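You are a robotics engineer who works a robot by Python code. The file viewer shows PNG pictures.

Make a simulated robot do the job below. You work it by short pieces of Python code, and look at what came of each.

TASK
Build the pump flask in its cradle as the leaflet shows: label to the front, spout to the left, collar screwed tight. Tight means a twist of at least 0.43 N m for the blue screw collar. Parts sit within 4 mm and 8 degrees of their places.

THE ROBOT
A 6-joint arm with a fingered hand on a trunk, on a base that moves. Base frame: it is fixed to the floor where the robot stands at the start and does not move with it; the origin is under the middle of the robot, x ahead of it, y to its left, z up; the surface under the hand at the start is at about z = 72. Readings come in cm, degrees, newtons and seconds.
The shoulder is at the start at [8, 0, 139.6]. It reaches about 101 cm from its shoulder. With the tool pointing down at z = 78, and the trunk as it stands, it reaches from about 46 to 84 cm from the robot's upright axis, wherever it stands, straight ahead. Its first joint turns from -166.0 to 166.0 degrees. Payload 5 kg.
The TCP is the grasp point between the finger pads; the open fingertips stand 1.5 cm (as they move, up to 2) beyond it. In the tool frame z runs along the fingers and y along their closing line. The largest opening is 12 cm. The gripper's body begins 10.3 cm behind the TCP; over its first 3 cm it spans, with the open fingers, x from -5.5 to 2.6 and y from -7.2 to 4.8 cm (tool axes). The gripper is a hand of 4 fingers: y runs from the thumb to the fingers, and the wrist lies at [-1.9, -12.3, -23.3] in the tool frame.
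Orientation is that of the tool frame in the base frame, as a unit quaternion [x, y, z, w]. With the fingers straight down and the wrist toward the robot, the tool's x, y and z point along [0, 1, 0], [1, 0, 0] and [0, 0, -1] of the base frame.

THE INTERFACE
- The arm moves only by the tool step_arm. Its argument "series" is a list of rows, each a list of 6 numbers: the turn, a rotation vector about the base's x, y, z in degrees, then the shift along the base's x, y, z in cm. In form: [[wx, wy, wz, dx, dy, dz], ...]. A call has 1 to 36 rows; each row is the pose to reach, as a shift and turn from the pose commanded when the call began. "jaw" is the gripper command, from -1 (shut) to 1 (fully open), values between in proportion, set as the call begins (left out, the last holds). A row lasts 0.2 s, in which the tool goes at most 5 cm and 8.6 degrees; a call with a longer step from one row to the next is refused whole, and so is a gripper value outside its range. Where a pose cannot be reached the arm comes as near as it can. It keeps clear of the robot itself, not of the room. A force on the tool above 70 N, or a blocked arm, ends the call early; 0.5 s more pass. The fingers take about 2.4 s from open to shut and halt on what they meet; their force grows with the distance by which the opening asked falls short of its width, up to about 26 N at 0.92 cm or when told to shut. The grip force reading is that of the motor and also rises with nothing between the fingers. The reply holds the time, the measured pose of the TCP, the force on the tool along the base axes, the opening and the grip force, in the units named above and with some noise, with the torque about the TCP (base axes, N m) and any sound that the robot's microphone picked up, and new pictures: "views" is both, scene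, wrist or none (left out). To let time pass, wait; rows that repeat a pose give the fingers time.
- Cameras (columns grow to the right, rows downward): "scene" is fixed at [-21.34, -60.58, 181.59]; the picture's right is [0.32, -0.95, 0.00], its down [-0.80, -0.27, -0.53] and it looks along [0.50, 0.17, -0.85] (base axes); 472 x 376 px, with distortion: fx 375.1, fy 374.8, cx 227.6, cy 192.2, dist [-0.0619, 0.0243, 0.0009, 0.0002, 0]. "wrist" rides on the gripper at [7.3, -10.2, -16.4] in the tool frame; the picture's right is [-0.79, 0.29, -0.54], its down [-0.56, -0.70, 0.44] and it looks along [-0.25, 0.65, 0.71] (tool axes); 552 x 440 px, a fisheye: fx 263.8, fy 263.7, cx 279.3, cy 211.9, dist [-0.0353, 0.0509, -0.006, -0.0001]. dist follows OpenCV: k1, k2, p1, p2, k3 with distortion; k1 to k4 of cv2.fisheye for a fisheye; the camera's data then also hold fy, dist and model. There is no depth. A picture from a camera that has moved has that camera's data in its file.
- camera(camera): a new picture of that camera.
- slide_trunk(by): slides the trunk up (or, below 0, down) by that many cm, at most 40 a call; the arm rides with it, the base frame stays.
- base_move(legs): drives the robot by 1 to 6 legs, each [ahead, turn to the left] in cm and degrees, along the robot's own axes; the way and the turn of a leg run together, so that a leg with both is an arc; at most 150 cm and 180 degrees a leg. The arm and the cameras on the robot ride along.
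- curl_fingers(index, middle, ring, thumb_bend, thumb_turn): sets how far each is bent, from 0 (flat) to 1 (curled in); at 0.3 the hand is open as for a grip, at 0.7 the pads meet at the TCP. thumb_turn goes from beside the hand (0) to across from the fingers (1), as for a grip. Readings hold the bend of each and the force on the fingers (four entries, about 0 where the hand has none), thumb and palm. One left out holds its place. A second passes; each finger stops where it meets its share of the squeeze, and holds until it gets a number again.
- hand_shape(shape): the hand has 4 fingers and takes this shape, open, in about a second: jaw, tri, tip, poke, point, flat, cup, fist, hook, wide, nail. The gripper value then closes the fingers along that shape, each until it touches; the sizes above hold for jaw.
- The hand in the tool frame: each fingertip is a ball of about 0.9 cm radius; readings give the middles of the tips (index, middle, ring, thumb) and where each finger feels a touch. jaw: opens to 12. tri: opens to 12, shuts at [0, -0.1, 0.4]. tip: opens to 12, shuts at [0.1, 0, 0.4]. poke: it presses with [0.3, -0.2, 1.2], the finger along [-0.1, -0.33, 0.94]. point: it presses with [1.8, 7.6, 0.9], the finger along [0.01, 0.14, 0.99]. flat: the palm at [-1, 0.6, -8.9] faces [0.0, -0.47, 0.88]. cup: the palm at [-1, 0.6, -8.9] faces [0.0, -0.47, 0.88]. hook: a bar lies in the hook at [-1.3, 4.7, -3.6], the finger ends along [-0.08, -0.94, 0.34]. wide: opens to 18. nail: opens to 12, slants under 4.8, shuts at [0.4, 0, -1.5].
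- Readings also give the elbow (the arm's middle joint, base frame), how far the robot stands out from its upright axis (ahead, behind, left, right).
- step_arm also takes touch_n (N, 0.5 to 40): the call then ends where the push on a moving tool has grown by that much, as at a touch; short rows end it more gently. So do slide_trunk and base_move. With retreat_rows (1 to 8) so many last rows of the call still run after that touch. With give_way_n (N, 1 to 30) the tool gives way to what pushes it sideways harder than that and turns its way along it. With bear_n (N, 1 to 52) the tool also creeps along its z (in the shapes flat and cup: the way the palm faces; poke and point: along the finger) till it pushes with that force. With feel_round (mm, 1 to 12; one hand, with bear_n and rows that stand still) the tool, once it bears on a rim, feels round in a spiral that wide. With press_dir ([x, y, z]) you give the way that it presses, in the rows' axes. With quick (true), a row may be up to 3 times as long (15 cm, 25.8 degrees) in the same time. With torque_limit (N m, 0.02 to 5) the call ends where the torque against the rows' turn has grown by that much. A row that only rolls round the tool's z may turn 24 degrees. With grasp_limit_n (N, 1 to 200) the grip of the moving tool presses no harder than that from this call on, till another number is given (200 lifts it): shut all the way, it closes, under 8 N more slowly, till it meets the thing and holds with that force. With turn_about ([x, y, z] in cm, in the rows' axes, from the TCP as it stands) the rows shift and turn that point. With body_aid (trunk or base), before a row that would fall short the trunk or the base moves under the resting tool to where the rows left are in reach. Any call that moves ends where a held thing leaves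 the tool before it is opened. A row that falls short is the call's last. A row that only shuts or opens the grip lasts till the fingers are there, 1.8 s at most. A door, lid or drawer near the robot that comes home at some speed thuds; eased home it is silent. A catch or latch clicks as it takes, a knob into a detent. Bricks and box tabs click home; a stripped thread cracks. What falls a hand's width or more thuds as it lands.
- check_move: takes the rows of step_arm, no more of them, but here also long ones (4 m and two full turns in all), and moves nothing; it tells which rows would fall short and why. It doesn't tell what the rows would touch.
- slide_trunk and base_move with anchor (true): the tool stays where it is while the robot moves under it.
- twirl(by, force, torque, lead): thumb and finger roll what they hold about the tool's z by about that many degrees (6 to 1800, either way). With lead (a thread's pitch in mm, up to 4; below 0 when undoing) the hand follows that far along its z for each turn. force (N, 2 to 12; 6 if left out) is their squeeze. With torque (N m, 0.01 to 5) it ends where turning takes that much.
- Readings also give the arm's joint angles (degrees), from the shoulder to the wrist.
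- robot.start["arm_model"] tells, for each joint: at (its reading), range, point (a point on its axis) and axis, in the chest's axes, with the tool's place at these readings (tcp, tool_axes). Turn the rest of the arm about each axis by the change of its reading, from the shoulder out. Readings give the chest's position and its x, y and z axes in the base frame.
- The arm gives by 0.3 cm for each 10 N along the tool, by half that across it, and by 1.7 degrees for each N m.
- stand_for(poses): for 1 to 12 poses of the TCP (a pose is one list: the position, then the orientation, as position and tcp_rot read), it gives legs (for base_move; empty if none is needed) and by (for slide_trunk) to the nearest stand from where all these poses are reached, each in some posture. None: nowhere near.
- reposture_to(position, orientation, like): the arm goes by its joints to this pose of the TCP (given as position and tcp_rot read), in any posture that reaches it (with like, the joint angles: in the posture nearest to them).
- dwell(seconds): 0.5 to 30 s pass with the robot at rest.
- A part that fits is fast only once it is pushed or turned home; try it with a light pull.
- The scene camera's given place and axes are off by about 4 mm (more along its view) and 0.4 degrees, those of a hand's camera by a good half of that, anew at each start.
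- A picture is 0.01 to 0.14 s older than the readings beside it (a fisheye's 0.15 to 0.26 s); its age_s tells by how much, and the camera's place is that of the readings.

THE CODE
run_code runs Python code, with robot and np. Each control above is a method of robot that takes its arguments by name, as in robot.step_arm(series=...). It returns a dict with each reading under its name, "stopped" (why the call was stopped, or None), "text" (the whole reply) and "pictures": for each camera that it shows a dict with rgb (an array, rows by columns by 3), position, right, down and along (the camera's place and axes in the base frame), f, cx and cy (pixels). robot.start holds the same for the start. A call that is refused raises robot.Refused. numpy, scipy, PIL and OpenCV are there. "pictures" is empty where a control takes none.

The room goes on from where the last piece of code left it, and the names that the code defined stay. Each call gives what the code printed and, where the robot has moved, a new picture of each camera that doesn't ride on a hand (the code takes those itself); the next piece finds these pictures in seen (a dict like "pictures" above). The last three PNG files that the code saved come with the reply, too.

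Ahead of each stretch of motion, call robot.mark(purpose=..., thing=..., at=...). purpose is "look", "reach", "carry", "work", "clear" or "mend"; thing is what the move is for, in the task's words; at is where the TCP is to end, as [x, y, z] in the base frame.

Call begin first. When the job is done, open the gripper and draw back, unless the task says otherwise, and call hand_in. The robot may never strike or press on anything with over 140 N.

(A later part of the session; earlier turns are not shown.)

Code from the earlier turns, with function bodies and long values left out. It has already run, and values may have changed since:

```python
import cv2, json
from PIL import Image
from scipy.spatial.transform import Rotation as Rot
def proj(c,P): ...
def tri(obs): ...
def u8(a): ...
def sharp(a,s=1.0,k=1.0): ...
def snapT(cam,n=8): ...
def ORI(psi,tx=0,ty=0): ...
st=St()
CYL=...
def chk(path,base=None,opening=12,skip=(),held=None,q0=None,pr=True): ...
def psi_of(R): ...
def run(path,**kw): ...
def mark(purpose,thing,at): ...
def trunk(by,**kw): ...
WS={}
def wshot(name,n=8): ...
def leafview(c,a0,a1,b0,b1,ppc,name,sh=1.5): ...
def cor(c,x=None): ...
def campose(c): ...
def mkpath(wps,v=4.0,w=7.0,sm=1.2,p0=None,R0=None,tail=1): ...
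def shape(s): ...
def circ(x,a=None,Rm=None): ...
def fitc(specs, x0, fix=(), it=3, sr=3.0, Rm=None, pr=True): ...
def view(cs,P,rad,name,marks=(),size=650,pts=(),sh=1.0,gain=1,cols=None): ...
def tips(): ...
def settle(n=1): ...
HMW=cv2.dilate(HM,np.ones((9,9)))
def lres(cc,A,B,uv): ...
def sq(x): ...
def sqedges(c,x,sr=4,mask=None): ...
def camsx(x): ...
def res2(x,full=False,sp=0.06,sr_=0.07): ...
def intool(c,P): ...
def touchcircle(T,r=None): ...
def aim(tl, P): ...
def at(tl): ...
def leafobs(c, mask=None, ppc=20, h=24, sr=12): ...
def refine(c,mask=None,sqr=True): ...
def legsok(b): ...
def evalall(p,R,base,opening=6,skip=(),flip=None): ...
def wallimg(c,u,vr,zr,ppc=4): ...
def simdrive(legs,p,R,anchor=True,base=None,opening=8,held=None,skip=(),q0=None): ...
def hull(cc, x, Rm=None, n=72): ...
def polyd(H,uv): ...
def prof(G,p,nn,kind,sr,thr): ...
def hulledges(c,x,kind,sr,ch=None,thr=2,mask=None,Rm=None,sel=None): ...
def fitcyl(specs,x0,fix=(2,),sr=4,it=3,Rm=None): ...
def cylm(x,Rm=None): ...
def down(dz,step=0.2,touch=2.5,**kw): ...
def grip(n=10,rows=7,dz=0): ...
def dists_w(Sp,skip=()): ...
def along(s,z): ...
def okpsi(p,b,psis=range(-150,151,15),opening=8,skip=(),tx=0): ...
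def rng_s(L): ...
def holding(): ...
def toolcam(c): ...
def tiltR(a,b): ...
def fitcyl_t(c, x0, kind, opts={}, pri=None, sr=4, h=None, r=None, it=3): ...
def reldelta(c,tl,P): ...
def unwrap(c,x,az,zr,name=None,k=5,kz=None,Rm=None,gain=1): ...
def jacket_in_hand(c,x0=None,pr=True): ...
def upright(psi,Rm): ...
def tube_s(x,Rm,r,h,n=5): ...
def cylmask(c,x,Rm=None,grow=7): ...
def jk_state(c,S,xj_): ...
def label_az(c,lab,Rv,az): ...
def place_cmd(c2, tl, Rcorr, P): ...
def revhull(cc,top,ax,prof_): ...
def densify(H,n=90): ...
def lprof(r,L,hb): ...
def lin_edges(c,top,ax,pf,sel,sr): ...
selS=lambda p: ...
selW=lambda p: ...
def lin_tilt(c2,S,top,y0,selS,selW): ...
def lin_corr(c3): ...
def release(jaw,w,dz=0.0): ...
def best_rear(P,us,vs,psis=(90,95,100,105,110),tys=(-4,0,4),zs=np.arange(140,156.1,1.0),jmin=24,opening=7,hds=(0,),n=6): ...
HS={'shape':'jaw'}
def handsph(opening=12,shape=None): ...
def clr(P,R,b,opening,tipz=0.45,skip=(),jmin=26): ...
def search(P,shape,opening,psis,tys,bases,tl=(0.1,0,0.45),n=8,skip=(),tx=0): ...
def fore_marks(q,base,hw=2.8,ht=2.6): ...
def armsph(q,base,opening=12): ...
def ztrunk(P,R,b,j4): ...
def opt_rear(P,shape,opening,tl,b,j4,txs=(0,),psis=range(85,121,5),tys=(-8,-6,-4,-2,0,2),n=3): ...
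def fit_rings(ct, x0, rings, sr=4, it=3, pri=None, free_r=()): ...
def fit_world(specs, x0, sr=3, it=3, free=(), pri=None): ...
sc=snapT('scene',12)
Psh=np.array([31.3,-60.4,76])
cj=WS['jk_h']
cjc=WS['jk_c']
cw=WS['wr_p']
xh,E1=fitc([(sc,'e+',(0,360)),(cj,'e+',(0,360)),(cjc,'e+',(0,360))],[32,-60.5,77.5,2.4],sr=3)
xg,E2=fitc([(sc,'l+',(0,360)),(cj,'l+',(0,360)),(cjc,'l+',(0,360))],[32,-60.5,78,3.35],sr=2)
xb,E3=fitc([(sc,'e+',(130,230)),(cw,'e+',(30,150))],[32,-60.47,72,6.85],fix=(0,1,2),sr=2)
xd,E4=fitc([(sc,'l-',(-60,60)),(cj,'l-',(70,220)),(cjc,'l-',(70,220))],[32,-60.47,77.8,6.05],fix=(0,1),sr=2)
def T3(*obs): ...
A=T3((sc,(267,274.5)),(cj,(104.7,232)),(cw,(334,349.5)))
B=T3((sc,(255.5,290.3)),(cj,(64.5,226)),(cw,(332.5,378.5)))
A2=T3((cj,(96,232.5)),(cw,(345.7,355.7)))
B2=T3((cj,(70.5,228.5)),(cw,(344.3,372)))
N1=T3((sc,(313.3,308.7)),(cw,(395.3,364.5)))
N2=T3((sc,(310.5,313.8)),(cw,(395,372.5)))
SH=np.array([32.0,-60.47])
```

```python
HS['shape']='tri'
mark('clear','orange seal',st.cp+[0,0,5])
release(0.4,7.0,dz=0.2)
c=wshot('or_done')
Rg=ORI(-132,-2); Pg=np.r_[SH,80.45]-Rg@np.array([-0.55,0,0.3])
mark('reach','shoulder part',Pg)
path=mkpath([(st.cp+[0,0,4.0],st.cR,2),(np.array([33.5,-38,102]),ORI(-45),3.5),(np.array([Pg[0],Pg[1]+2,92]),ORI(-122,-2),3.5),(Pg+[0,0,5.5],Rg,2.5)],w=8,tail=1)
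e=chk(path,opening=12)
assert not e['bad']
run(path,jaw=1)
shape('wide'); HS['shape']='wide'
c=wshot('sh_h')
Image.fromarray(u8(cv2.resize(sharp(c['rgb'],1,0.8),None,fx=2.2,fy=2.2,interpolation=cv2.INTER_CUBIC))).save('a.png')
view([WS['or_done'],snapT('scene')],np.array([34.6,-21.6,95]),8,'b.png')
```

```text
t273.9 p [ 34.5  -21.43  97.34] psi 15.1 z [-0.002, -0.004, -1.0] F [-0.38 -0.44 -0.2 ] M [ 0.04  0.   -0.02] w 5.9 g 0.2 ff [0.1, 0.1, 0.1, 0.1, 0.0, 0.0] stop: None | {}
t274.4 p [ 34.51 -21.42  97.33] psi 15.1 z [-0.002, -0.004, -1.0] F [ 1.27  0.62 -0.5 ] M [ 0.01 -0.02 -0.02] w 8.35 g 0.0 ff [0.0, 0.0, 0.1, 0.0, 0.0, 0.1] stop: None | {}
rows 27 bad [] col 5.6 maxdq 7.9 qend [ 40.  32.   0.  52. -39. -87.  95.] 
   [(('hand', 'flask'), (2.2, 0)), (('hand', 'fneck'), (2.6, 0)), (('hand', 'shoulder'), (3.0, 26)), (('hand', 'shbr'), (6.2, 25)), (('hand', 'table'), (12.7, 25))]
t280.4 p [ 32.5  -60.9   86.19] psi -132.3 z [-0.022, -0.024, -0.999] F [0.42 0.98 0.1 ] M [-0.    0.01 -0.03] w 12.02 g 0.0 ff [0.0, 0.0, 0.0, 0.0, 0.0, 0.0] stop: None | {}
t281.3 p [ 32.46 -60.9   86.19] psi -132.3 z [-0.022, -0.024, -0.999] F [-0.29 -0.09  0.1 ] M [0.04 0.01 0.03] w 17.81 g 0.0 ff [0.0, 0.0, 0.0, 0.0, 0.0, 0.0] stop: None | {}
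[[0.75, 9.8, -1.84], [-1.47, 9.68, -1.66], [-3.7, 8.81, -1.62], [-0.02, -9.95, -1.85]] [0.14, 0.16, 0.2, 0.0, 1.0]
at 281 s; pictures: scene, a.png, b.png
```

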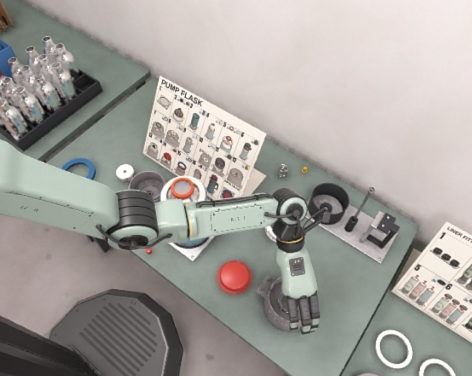

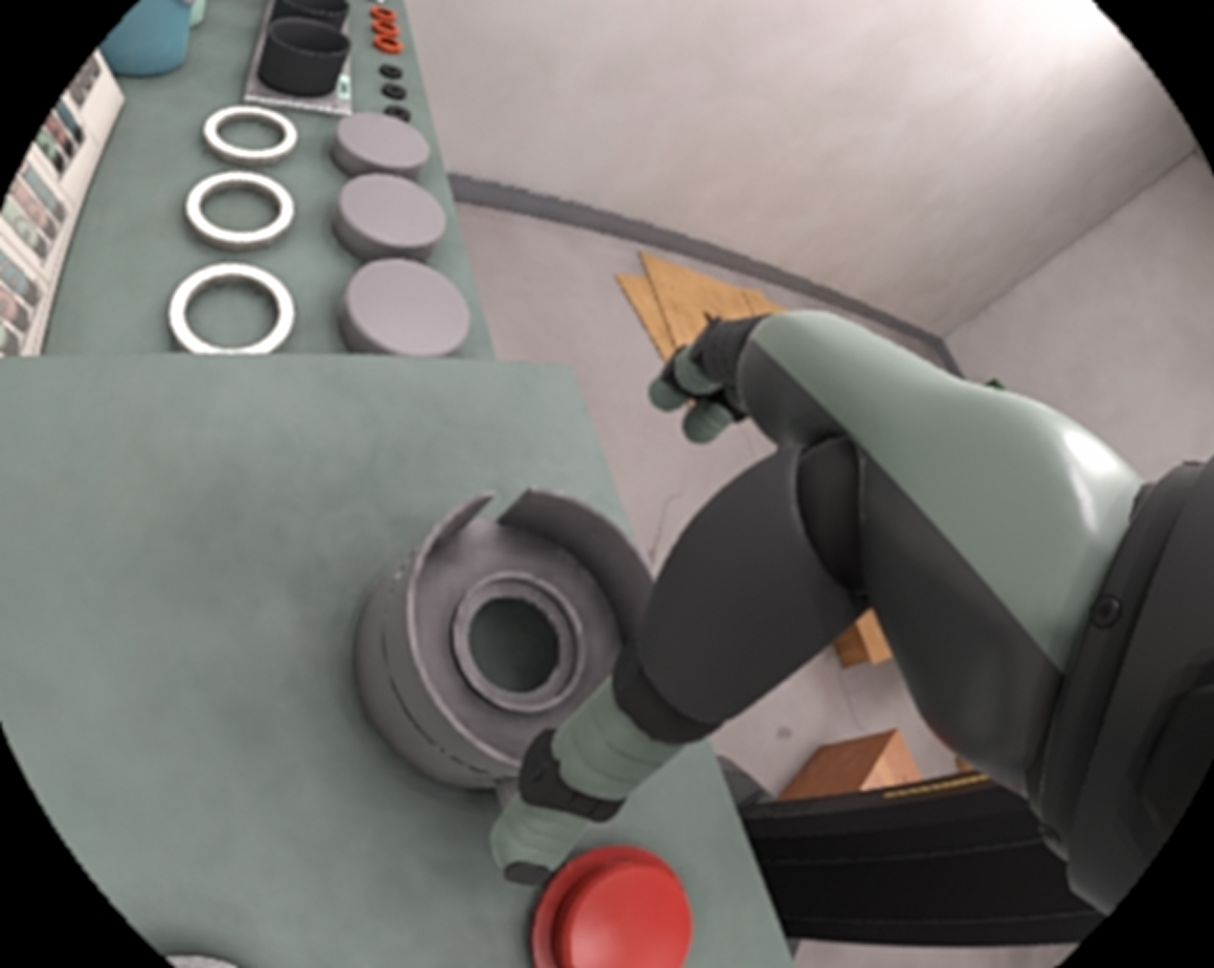

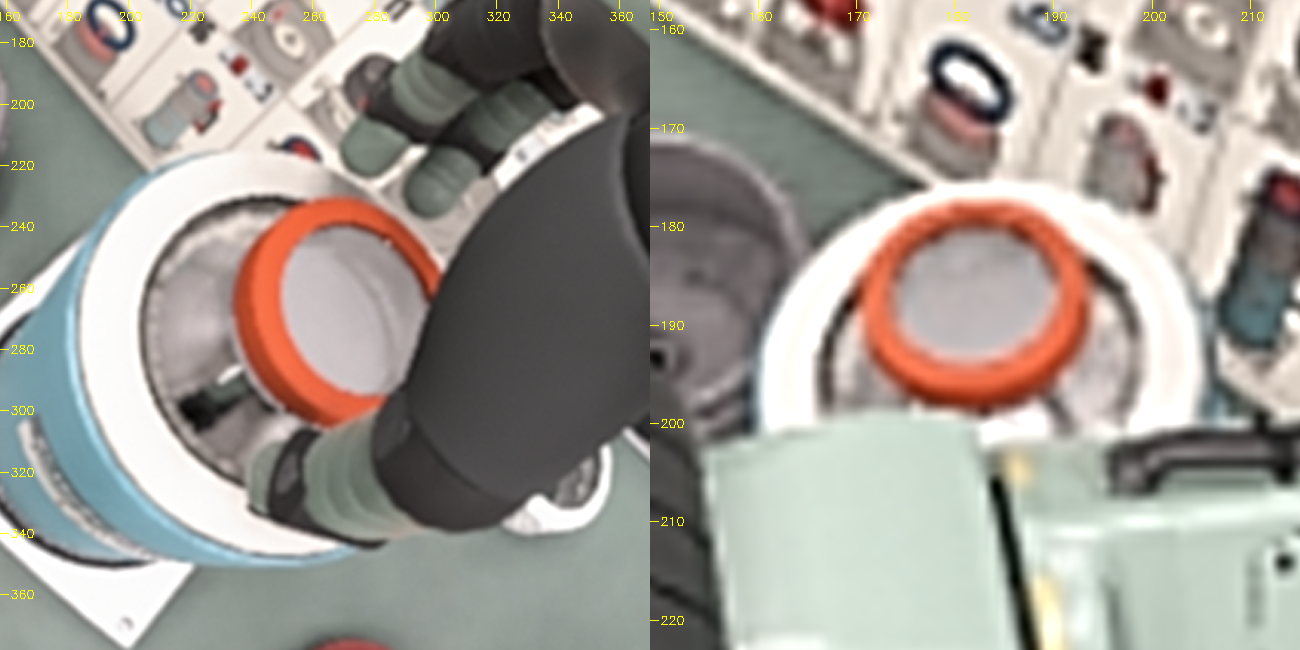

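```python
c=WS['sh_h']
xr2,E=fitc([(c,'l+',[(-80,40),(-150,-100)])],[32,-60.47,81.75,6.2],fix=(2,3),sr=3)
xr3,E=fitc([(c,'l+',[(-80,40),(-150,-100)])],xr2,fix=(3,),sr=2)
xh2,E1=fitc([(c,'e+',(0,360))],[32,-60.5,77.83,2.375],fix=(2,3),sr=3)
xb2,E3=fitc([(c,'e+',(-30,40))],[xr2[0],xr2[1],72,6.85],fix=(0,1,2),sr=3)
xg2,E2=fitc([(c,'l+',(0,360)),(cj,'l+',(0,360)),(cjc,'l+',(0,360))],[32,-60.5,78.3,3.3],sr=2)
view([c],np.array([32,-60.47,78]),9.5,'a.png',marks=[circ(xr2),circ(xh2),circ(xb2),circ(xg2)],size=1100)
```

```text
circle [32.207, -60.731, 81.75, 6.2] [(37, 0.24)]
circle [32.34, -60.608, 82.2, 6.2] [(43, 0.25)]
circle [32.262, -60.722, 77.83, 2.375] [(90, 0.12)]
circle [32.207, -60.731, 72.0, 6.905] [(15, 0.26)]
circle [31.979, -60.464, 78.372, 3.248] [(34, 0.74), (90, 0.38), (90, 0.13)]
at 281 s; pictures: a.png
```

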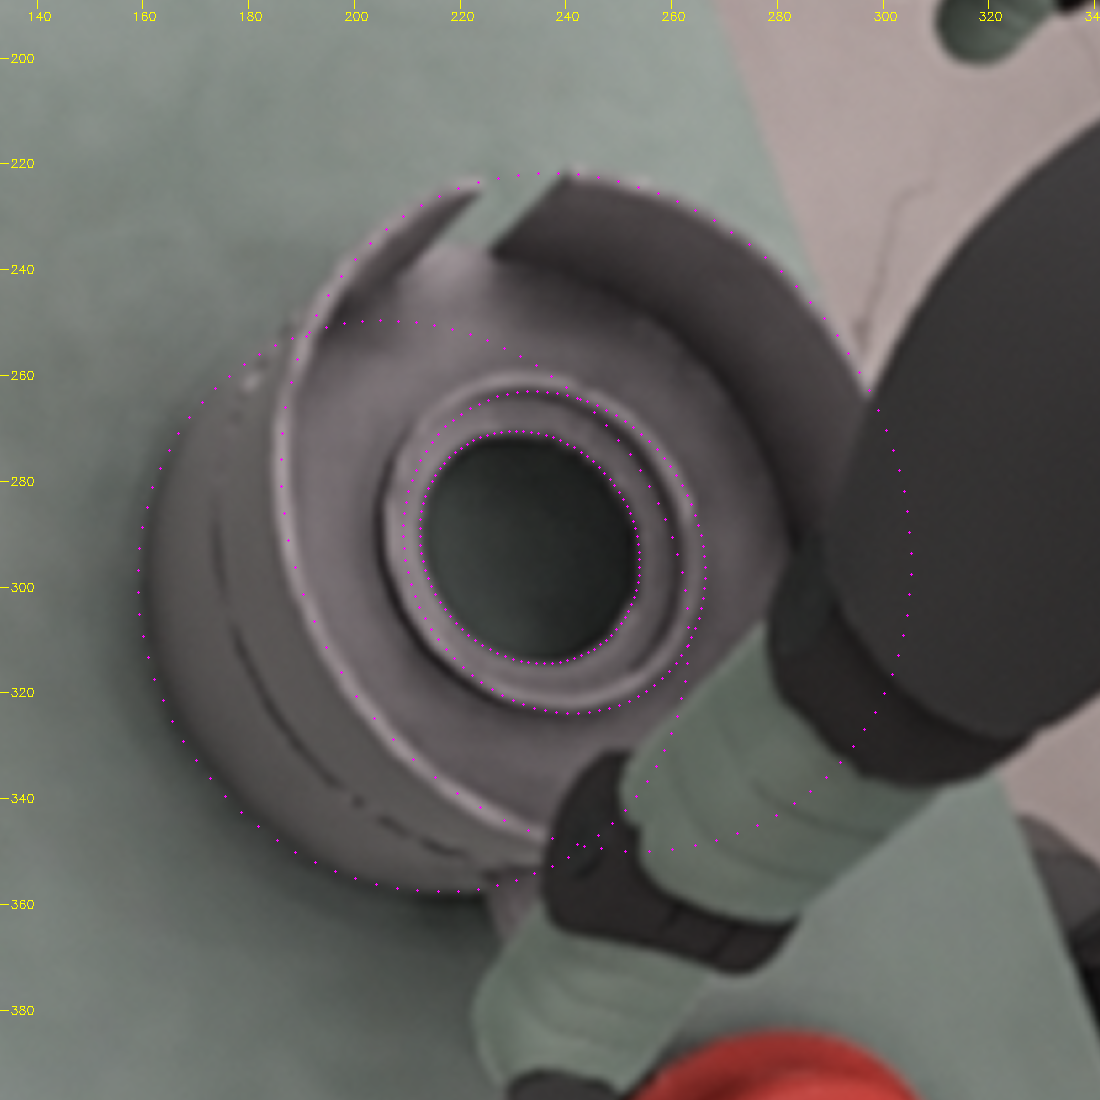

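```python
SH=np.array([32.25,-60.72])
Rg=ORI(-132,-2); d=reldelta(c,[-0.55,0,0.2],np.r_[SH,80.4]); print(d)
path=mkpath([(st.cp+[d[0],d[1],-1.5],Rg,1.2),(st.cp+d,Rg,1.2)],sm=0.8,tail=1)
run(path,jaw=0.68); tips()
grip(16,rows=7)
c=wshot('sh_c')
view([c],np.array([32.25,-60.72,79]),11,'a.png',size=1000)
```

```text
[ 0.4  -0.06 -5.51]
t283.3 p [ 32.95 -60.93  80.72] psi -132.3 z [-0.022, -0.024, -0.999] F [ 0.55  1.23 -0.5 ] M [-0.01 -0.01 -0.01] w 15.23 g 0.1 ff [0.0, 0.0, 0.0, 0.0, 0.1, 0.0] stop: None | {}
tips tool [[0.7, 8.37, -0.61], [-1.38, 8.55, -0.58], [-3.47, 8.48, -0.92], [0.01, -8.5, -0.74]]
tips world [[27.79, -67.57, 81.55], [26.12, -66.31, 81.53], [24.63, -64.85, 81.87], [38.61, -54.62, 81.11]]
t285.9 p [ 32.94 -60.91  80.67] psi -132.3 z [-0.028, -0.027, -0.999] F [ 0.16 -0.16  1.4 ] M [-0.03  0.1   0.  ] w 12.54 g 16.2 ff [9.8, 5.0, 1.2, 0.1, 16.5, 0.0] stop: None | {}
tips tool [[0.78, 6.94, 0.32], [-1.44, 6.93, 0.51], [-3.47, 6.53, 0.11], [0.0, -7.09, 0.09]]
tips world [[28.78, -66.67, 80.68], [27.14, -65.17, 80.49], [25.91, -63.5, 80.88], [37.63, -55.76, 80.36]]
touch [[0.72, 6.08, -0.63], [-1.31, 6.25, 0.4], [-3.29, 5.86, -0.01], [-0.15, -6.36, -0.81]] meanF [-0.1, 0.15, 0.81]
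at 286 s; pictures: scene, a.png
```

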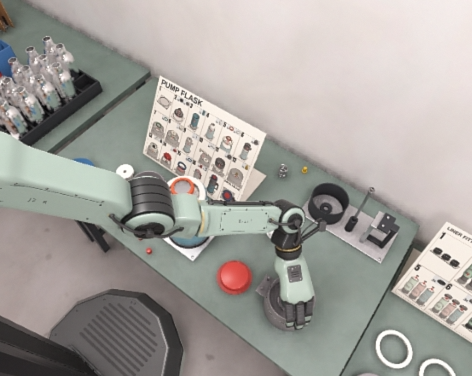

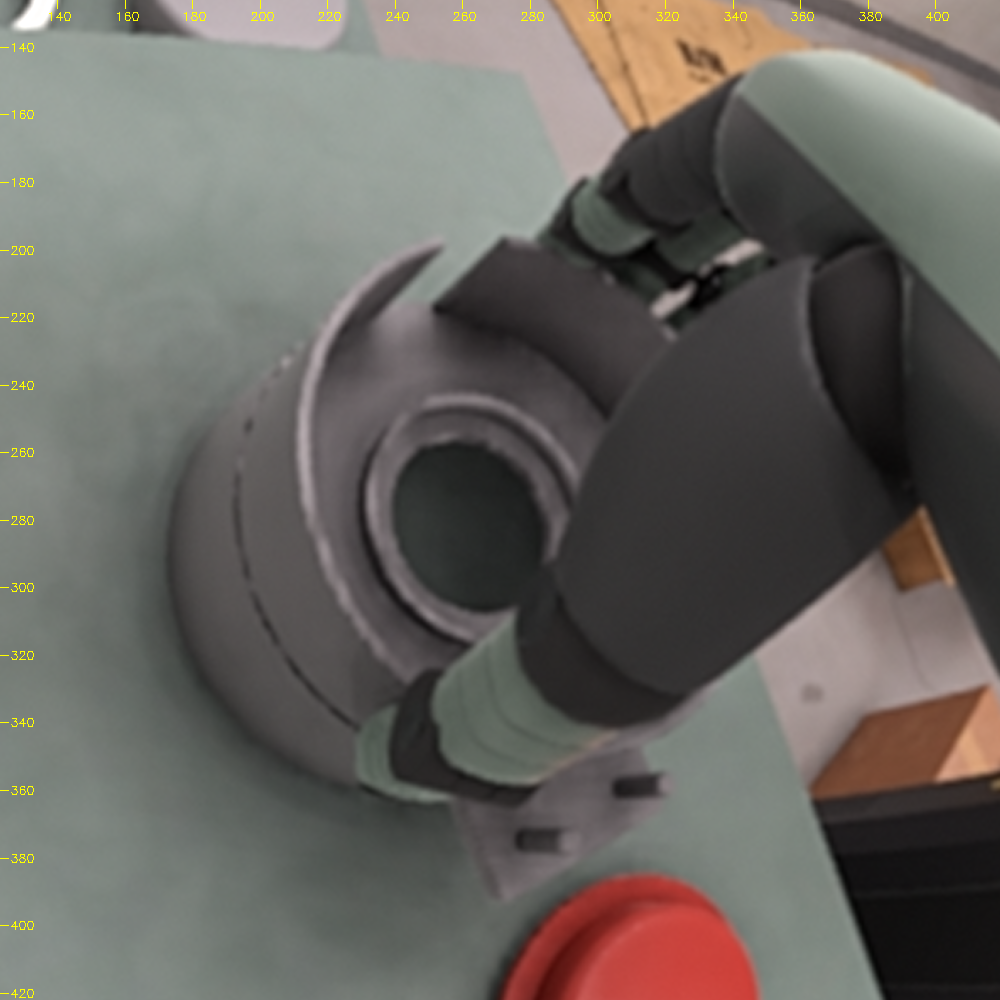

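```python
c=WS['sh_c']; p,R=campose(c); ct=toolcam(c)
def fit_sh(c,x0,free_r=(),pr=None):
    ct=toolcam(c)
    # in tool frame: axis z down; dz from rim top
    rings=[(0,6.2,'l+',(-45,40),{}),(3.92,2.375,'e+',(0,360),dict(mask=HMW)),(3.4,3.27,'l+',(-60,130),dict(mask=HMW)),(9.75,6.88,'e',(-48,20),{})]
    return fit_rings(ct,x0,rings,free_r=free_r,pri=pr)
n=R.T@np.array([0,0,-1.]); x0=np.r_[intool(c,np.r_[SH,81.75]),0,0]
from scipy.optimize import least_squares
ab=least_squares(lambda y:tiltR(*y)[:,2]-n,[0,0]).x; x0[3:]=ab; print('expected',x0.round(2))
x,Rm,C,E=fit_sh(c,x0)
x,Rm,C,E=fit_sh(c,x0,free_r=(0,1,2,3),pr=lambda x:[(x[3]-ab[0])/0.05,(x[4]-ab[1])/0.05,(x[2]-x0[2])/0.02])
view([ct],np.array([0,0,3.]),11,'a.png',size=1000,marks=C,pts=E)
```

```text
expected [-0.66  0.14 -0.96  2.27  0.16]
fit [-0.67 -0.15 -0.92  1.36  0.45] [28, 54, 53, 21] [0.21, 0.26, 0.49, 0.14]
fit [-0.75 -0.07 -0.96  2.26  0.16  6.29  2.5   3.31  6.97] [28, 43, 53, 21] [0.26, 0.24, 0.21, 0.22]
at 286 s; pictures: a.png
```

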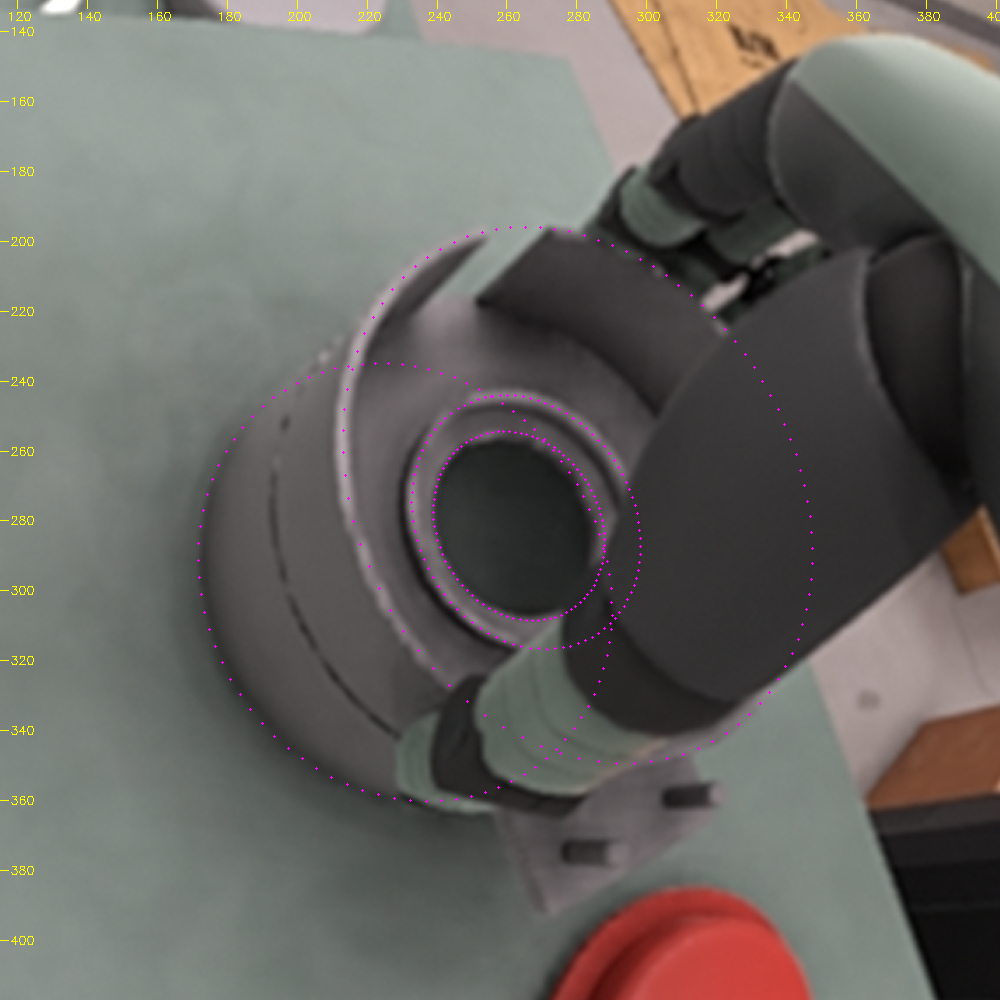

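```python
RS=x[5:].copy(); XS0=x[:5].copy()
def fit_sh(c,x0):
    ct=toolcam(c)
    rings=[(0,RS[0],'l+',(-45,40),{}),(3.92,RS[1],'e',(0,360),dict(mask=HMW)),(3.4,RS[2],'l+',(-60,130),dict(mask=HMW)),(9.75,RS[3],'e',(-48,20),{})]
    return fit_rings(ct,x0,rings,sr=3)
mark('carry','shoulder part',[34.5,-21.5,100])
trunk(155.8-st.base[3]); holding()
c=wshot('sh_l'); x,Rm,C,E=fit_sh(c,XS0)
view([toolcam(WS['sh_c']),toolcam(c)],np.array([0,0,3.]),11,'a.png',marks=C)
```

```text
t287.4 p [ 32.87 -60.94  87.16] psi -132.3 z [-0.022, -0.026, -0.999] F [-0.13 -0.88 -1.6 ] M [-0.01  0.01 -0.01] w 11.86 g 16.6 ff [7.8, 5.1, 0.0, 0.1, 11.0, 0.1] stop: None | {}
[-12.67 -12.64   0.2  155.7 ]
touch [[0.74, 6.1, 0.58], [-1.03, 6.33, 1.39], None, [-0.3, -6.16, 0.05]] w 11.86 ff [7.8, 5.1, 0.0, 0.1, 11.0, 0.1]
fit [-0.78 -0.02 -0.81  3.89  0.01] [6, 23, 33, 0] [1.79, 0.87, 0.63, None]
at 287 s; pictures: scene, a.png
```

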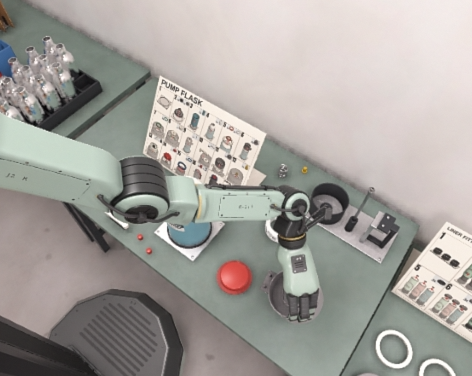

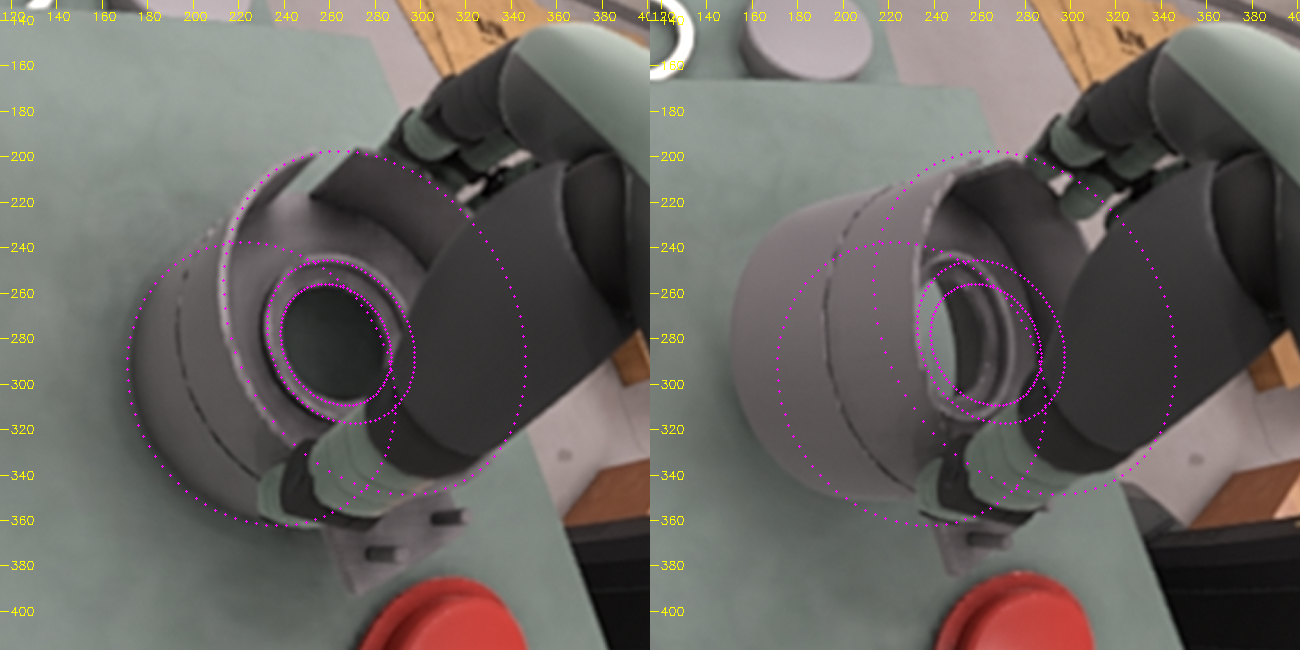

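```python
tips()
c=wshot('sh_l2'); ct=toolcam(c)
best=None
for a in (0,4,-4):
  for b in (24,30):
    x0=np.array([-0.9,0,0.2,a,b])
    rings=[(0,RS[0],'l+',(-45,40),{}),(3.4,RS[2],'l+',(60,200),dict(mask=HMW)),(9.75,RS[3],'e',(-48,20),{})]
    x,Rm,C,E=fit_rings(ct,x0,rings,sr=6,it=4)
    sc_=sum(len(e[1]) for e in E)
    if best is None or sc_>best[0]: best=(sc_,x,Rm,C,E)
_,x,Rm,C,E=best
view([toolcam(WS['sh_l']),ct],np.array([0,0,3.]),11,'a.png',marks=C,pts=E)
s2=snapT('scene'); view([s2],np.array([32,-60.7,80]),13,'b.png')
```

```text
tips tool [[0.8, 6.71, 0.41], [-1.32, 6.33, 0.45], [-3.5, 6.38, 0.13], [-0.13, -6.92, 0.26]]
tips world [[28.87, -66.47, 87.02], [27.55, -64.76, 86.96], [25.91, -63.33, 87.28], [37.34, -55.75, 86.69]]
fit [-1.35  0.25  0.96  5.57 22.6 ] [29, 21, 19] [0.45, 0.1, 0.09]
fit [-0.9  -0.87 -0.81  6.53 23.93] [24, 19, 6] [0.32, 0.03, 0.81]
fit [-0.99 -0.58 -0.41  6.57 23.45] [25, 20, 6] [0.42, 0.01, 0.31]
fit [-0.79 -1.66 -0.97 -0.78 26.92] [12, 20, 4] [0.32, 0.12, 0.62]
fit [-0.93  0.29  0.08 -5.13 26.55] [17, 22, 4] [0.77, 0.36, 0.45]
fit [-1.    1.8   1.74 -4.   28.68] [21, 17, 5] [0.39, 0.66, 0.57]
at 287 s; pictures: a.png, b.png
```

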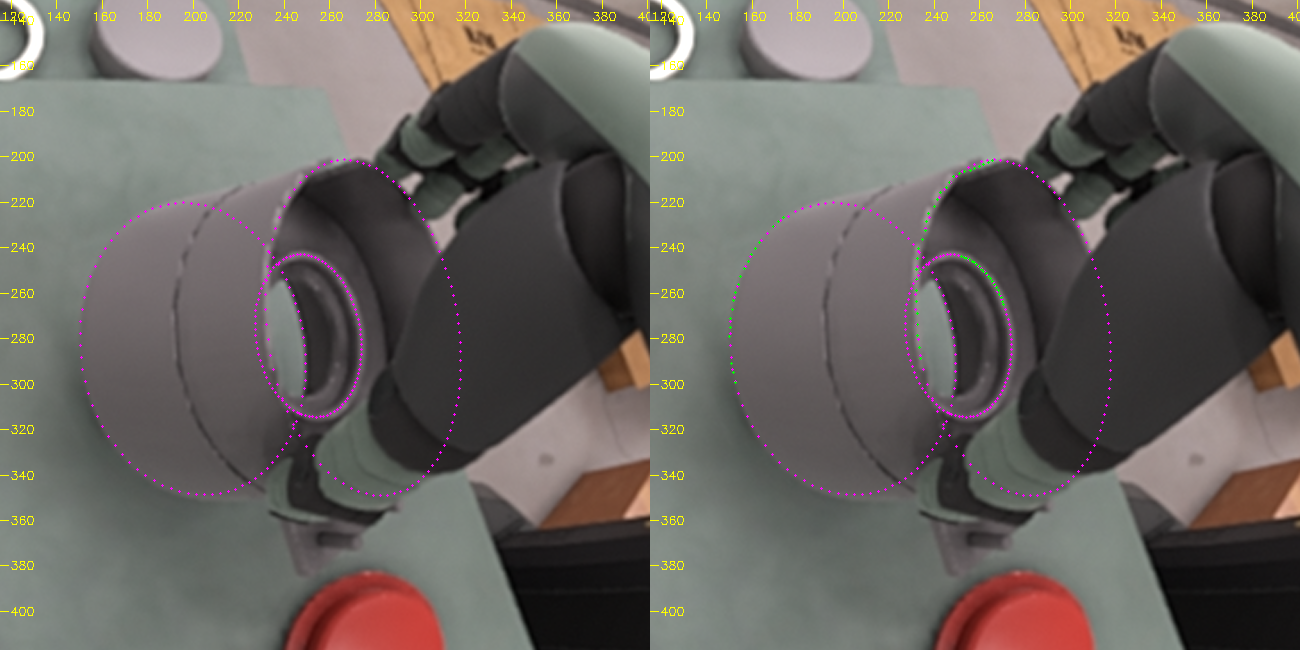

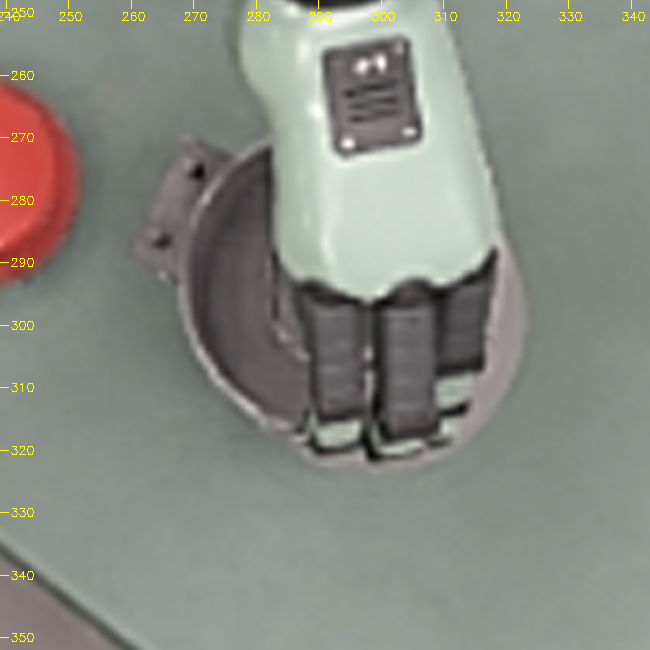

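```python
view([toolcam(WS[n]) for n in ['jk_c','jk_l','jk_p','jk_p3','wr_c','wr_p']],np.array([0,0,3.]),11,'a.png',marks=[circ([-0.55,0,-0.8,6.5])],size=480,cols=3)
print(st.r['text'])
```

```text
clock: 287.4
position: [12.43, -68.11, 87.16]
tcp_rot: [0.865, -0.502, -0.008, 0.015]
ft_force: [-0.4, -0.8, -1.6]
ft_torque: [-0.01, 0.01, -0.01]
gripper_width: 11.86
gripper_force: 16.6
shape: wide
bend: [0.31, 0.34, 0.34, 0.37, 0.98]
finger forces: [7.8, 5.1, 0.0, 0.1, 11.0, 0.1]
fingertips: [[0.8, 6.71, 0.41], [-1.32, 6.33, 0.45], [-3.5, 6.38, 0.13], [-0.13, -6.92, 0.26]]
touch: [[0.74, 6.1, 0.58], [-1.03, 6.33, 1.39], -, [-0.3, -6.16, 0.05]]
joint angles: [39.7, 37.9, 0.0, 30.8, -40.6, -75.2, 105.7]
elbow: [6.78, -34.2, 126.07]
trunk travel left (down, up): [-83.8, 0.2]
robot x, y, heading: [-15.95, -8.28, -17.8]
stands out: [61.2, 29.6, 33.8, 55.2]
chest position: [-15.96, -8.11, 155.7]
chest axes: [[0.9513, -0.3084, -0.0003], [0.3084, 0.9513, 0.0004], [0.0002, -0.0004, 1.0]]
stops so far: 1
at 287 s; pictures: a.png
```

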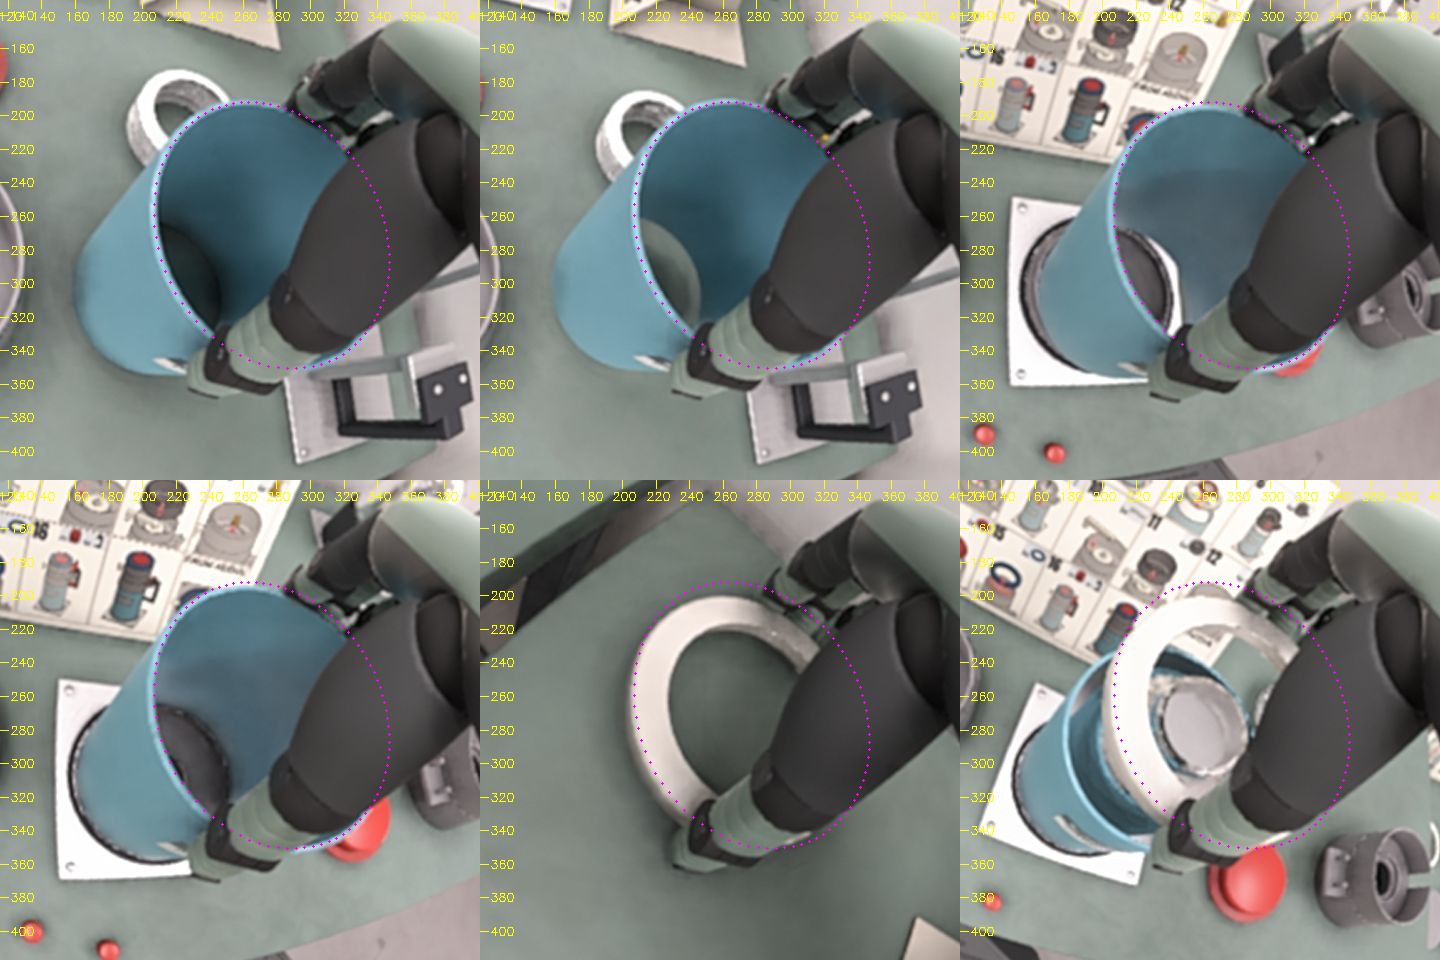

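```python
def planeview(c,xp,yr,zr,ppc=60,marks=()):
    ct=cor(toolcam(c)); Y,Z=np.meshgrid(np.arange(yr[0],yr[1],1/ppc),np.arange(zr[0],zr[1],1/ppc))
    uv=proj(ct,np.stack([np.full_like(Y,xp),Y,Z],-1)).astype(np.float32)
    o=u8(cv2.remap(sharp(c['rgb'],1,1)*1.5,uv[...,0],uv[...,1],cv2.INTER_CUBIC)).copy()
    for y in range(int(np.ceil(yr[0])),int(yr[1])+1):
        for z in range(int(np.ceil(zr[0])),int(zr[1])+1):
            cv2.circle(o,(int((y-yr[0])*ppc),int((z-zr[0])*ppc)),1,(255,255,0),-1)
        cv2.putText(o,str(y),(int((y-yr[0])*ppc),12),0,0.45,(255,255,0),1)
    for z in range(int(np.ceil(zr[0])),int(zr[1])+1): cv2.putText(o,str(z),(2,int((z-zr[0])*ppc)),0,0.45,(255,255,0),1)
    for y,z in marks: cv2.circle(o,(int((y-yr[0])*ppc),int((z-zr[0])*ppc)),4,(255,0,255),-1)
    return o
a=planeview(WS['sh_c'],0,(-11,-2),(-9,3),50,[(-7.09,0.09),(-6.36,-0.81)]); b=planeview(WS['sh_c'],0.8,(2,11),(-9,3),50,[(6.94,0.32),(6.08,-0.63)])
a2=planeview(WS['wr_p'],0,(-11,-2),(-9,3),50); b2=planeview(WS['wr_p'],0.8,(2,11),(-9,3),50)
Image.fromarray(np.vstack([np.hstack([a,b]),np.hstack([a2,b2])])).save('a.png')
s=snapT('scene',12); view([s],at([0,0,-3]),14,'b.png',size=900)
```

```text
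at 287 s; pictures: a.png, b.png
```

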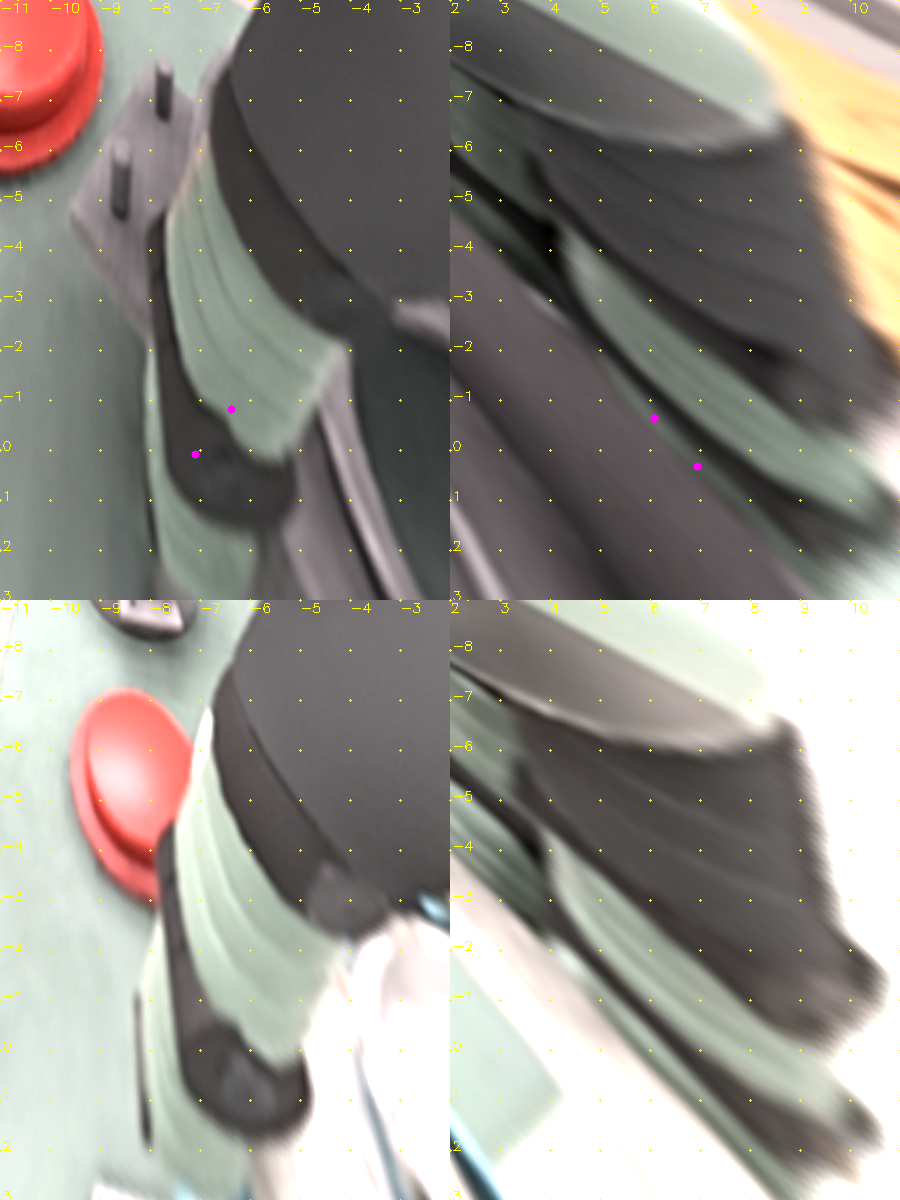

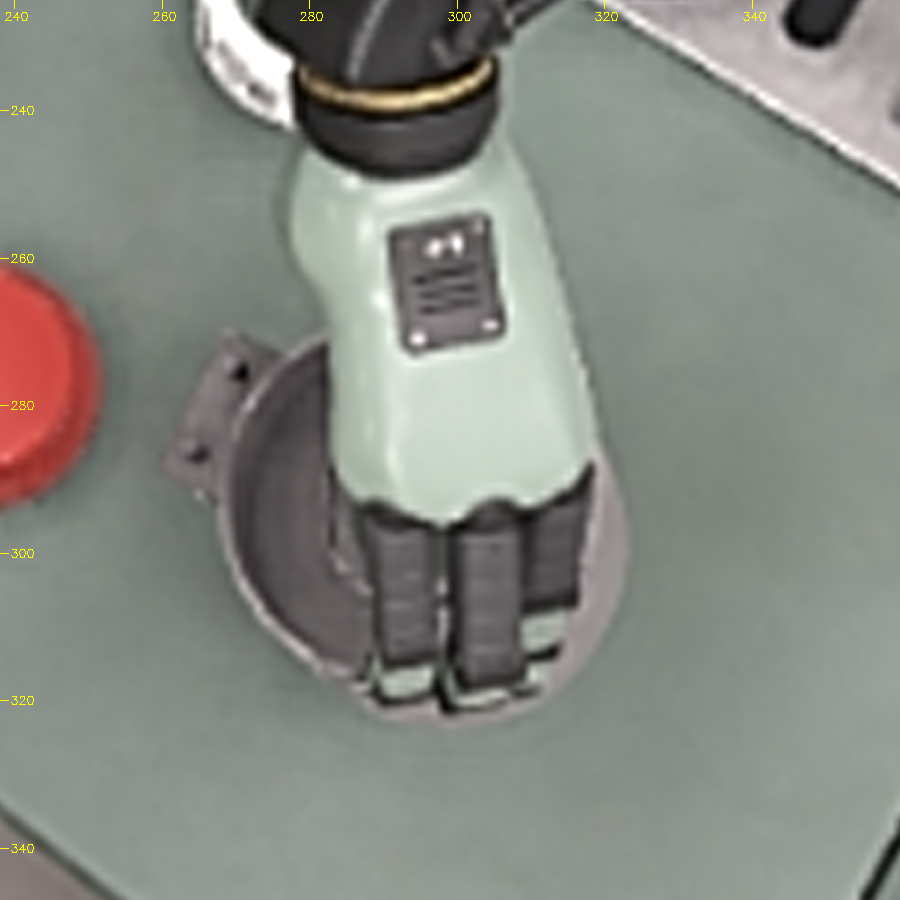

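```python
c=WS['sh_l2']; ct=toolcam(c)
rings=[(0,6.25,'l+',(-45,40),{}),(3.4,RS[2],'l+',(60,200),dict(mask=HMW)),(9.75,6.9,'e',(-48,40),{}),(0,6.4,'e',(100,135),{})]
x,Rm,C,E=fit_rings(ct,np.array([-1.35,0.25,0.96,5.57,22.6]),rings,sr=3,it=3)
p,R=campose(c); n=R@Rm[:,2]; top=p+R@x[:3]; bot=top+9.75*n
dn=np.array([0,0,-1.]); low=bot+6.9*(dn-n*(dn@n))/np.linalg.norm(dn-n*(dn@n))
print('axis',n.round(3),'tilt',np.degrees(np.arccos(-n[2])).round(1),'top',top.round(2),'low',low.round(2))
ax=np.cross(n,dn); ang=np.arcsin(np.linalg.norm(ax)); ax/=np.linalg.norm(ax)
Q=Rot.from_rotvec(ax*ang).as_matrix()
lowT=np.r_[low[:2],72]; pf=lowT+Q@(p-low); Rf=Q@R
print('final tcp',pf.round(1),'final top centre',(lowT+Q@(top-low)).round(2))
for zt in (153,149,146,143,140):
    print(zt,evalall(pf,Rf,np.r_[st.base[:3],zt],13,skip=('shoulder','shbr'))[:1], evalall(p,R,np.r_[st.base[:3],zt],13,skip=('shoulder','shbr'))[:1])
view([toolcam(c)],np.array([0,0,3.]),11,'a.png',marks=C,size=800)
view([s],top,12,'b.png',marks=[cc@R.T+p for cc in C],size=800)
```

```text
fit [-1.31  0.28  1.05  5.22 23.06] [29, 21, 26, 6] [0.51, 0.22, 0.14, 0.17]
axis [ 0.32 -0.23 -0.92] tilt 23.3 top [ 31.52 -60.33  86.18] low [ 29.48 -58.91  74.5 ]
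final tcp [ 36.6 -63.7  82.2] final top centre [ 35.14 -62.85  81.75]
153 [] [{'q': array([ 40.,  34.,   0.,  43., -40., -81., 100.]), 'arm': 18.8, 'ak': 'fneck', 'hand': 14.0, 'hk': 'button', 'col': 7.7, 'jm': 34}]
149 [] [{'q': array([ 40.,  32.,   0.,  54., -39., -88.,  94.]), 'arm': 16.2, 'ak': 'fneck', 'hand': 14.0, 'hk': 'button', 'col': 7.6, 'jm': 27}]
146 [] [{'q': array([ 40.,  31.,   0.,  61., -39., -93.,  91.]), 'arm': 14.5, 'ak': 'flask', 'hand': 14.0, 'hk': 'button', 'col': 7.5, 'jm': 22}]
143 [] [{'q': array([ 40.,  31.,   0.,  66., -39., -97.,  88.]), 'arm': 12.8, 'ak': 'flask', 'hand': 14.0, 'hk': 'button', 'col': 7.5, 'jm': 18}]
140 [] [{'q': array([  40.,   31.,    0.,   71.,  -40., -100.,   84.]), 'arm': 11.2, 'ak': 'flask', 'hand': 14.0, 'hk': 'button', 'col': 7.5, 'jm': 15}]
at 287 s; pictures: a.png, b.png
```

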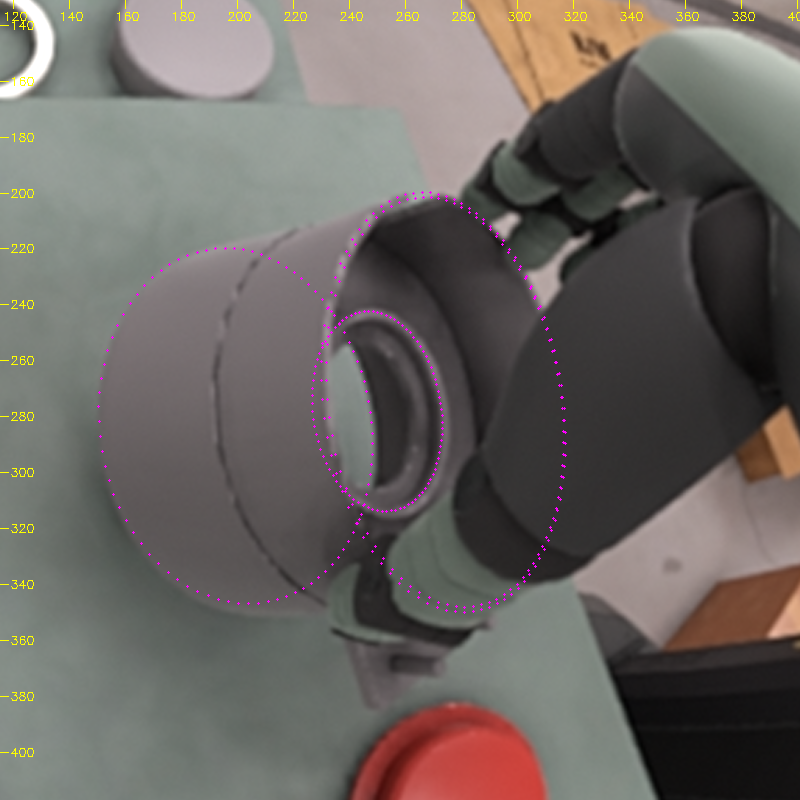

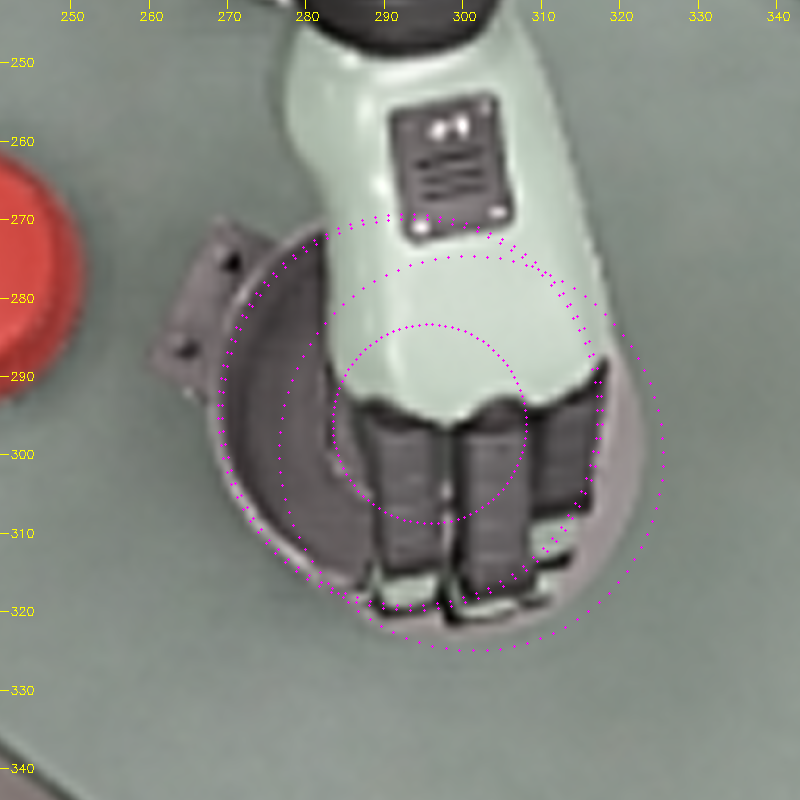

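```python
mark('mend','shoulder part',[32.9,-60.9,82.3])
run(mkpath([(st.cp+[-3.4,2.4,1.8],st.cR,0.8)],sm=1.0,tail=1)); holding()
trunk(-5.0,touch_n=2.0); holding()
c=wshot('sh_t'); ct=toolcam(c)
x,Rm,C,E=fit_rings(ct,x,rings,sr=4,it=3)
p,R=campose(c); n=R@Rm[:,2]; top=p+R@x[:3]; bot=top+9.75*n
low=bot+6.9*(dn-n*(dn@n))/np.linalg.norm(dn-n*(dn@n))
print('axis',n.round(3),'tilt',np.degrees(np.arccos(-n[2])).round(1),'top',top.round(2),'low',low.round(2))
view([ct],np.array([0,0,3.]),11,'a.png',marks=C,size=800)
```

```text
t288.5 p [ 32.59 -60.86  87.38] psi -132.3 z [-0.024, -0.027, -0.999] F [ 0.66 -0.1  -0.5 ] M [ 0.01  0.03 -0.02] w 9.96 g 0.1 ff [0.0, 0.1, 0.0, 0.0, 0.0, 0.0] stop: stopped in row 3: the held thing left the tool; the commanded pose is now the measured one | {}
touch None w 9.96 ff [0.0, 0.1, 0.0, 0.0, 0.0, 0.0]
Traceback (most recent call last):
  File "code130", line 2, in <module>
    run(mkpath([(st.cp+[-3.4,2.4,1.8],st.cR,0.8)],sm=1.0,tail=1)); holding()
                                                                   ~~~~~~~^^
  File "code50", line 4, in holding
    if st.r['stopped'] and 'left the tool' in st.r['stopped']: raise RuntimeError('lost it')
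                                                               ^^^^^^^^^^^^^^^^^^^^^^^^^^^^^
RuntimeError: lost it
at 288 s; pictures: scene
```

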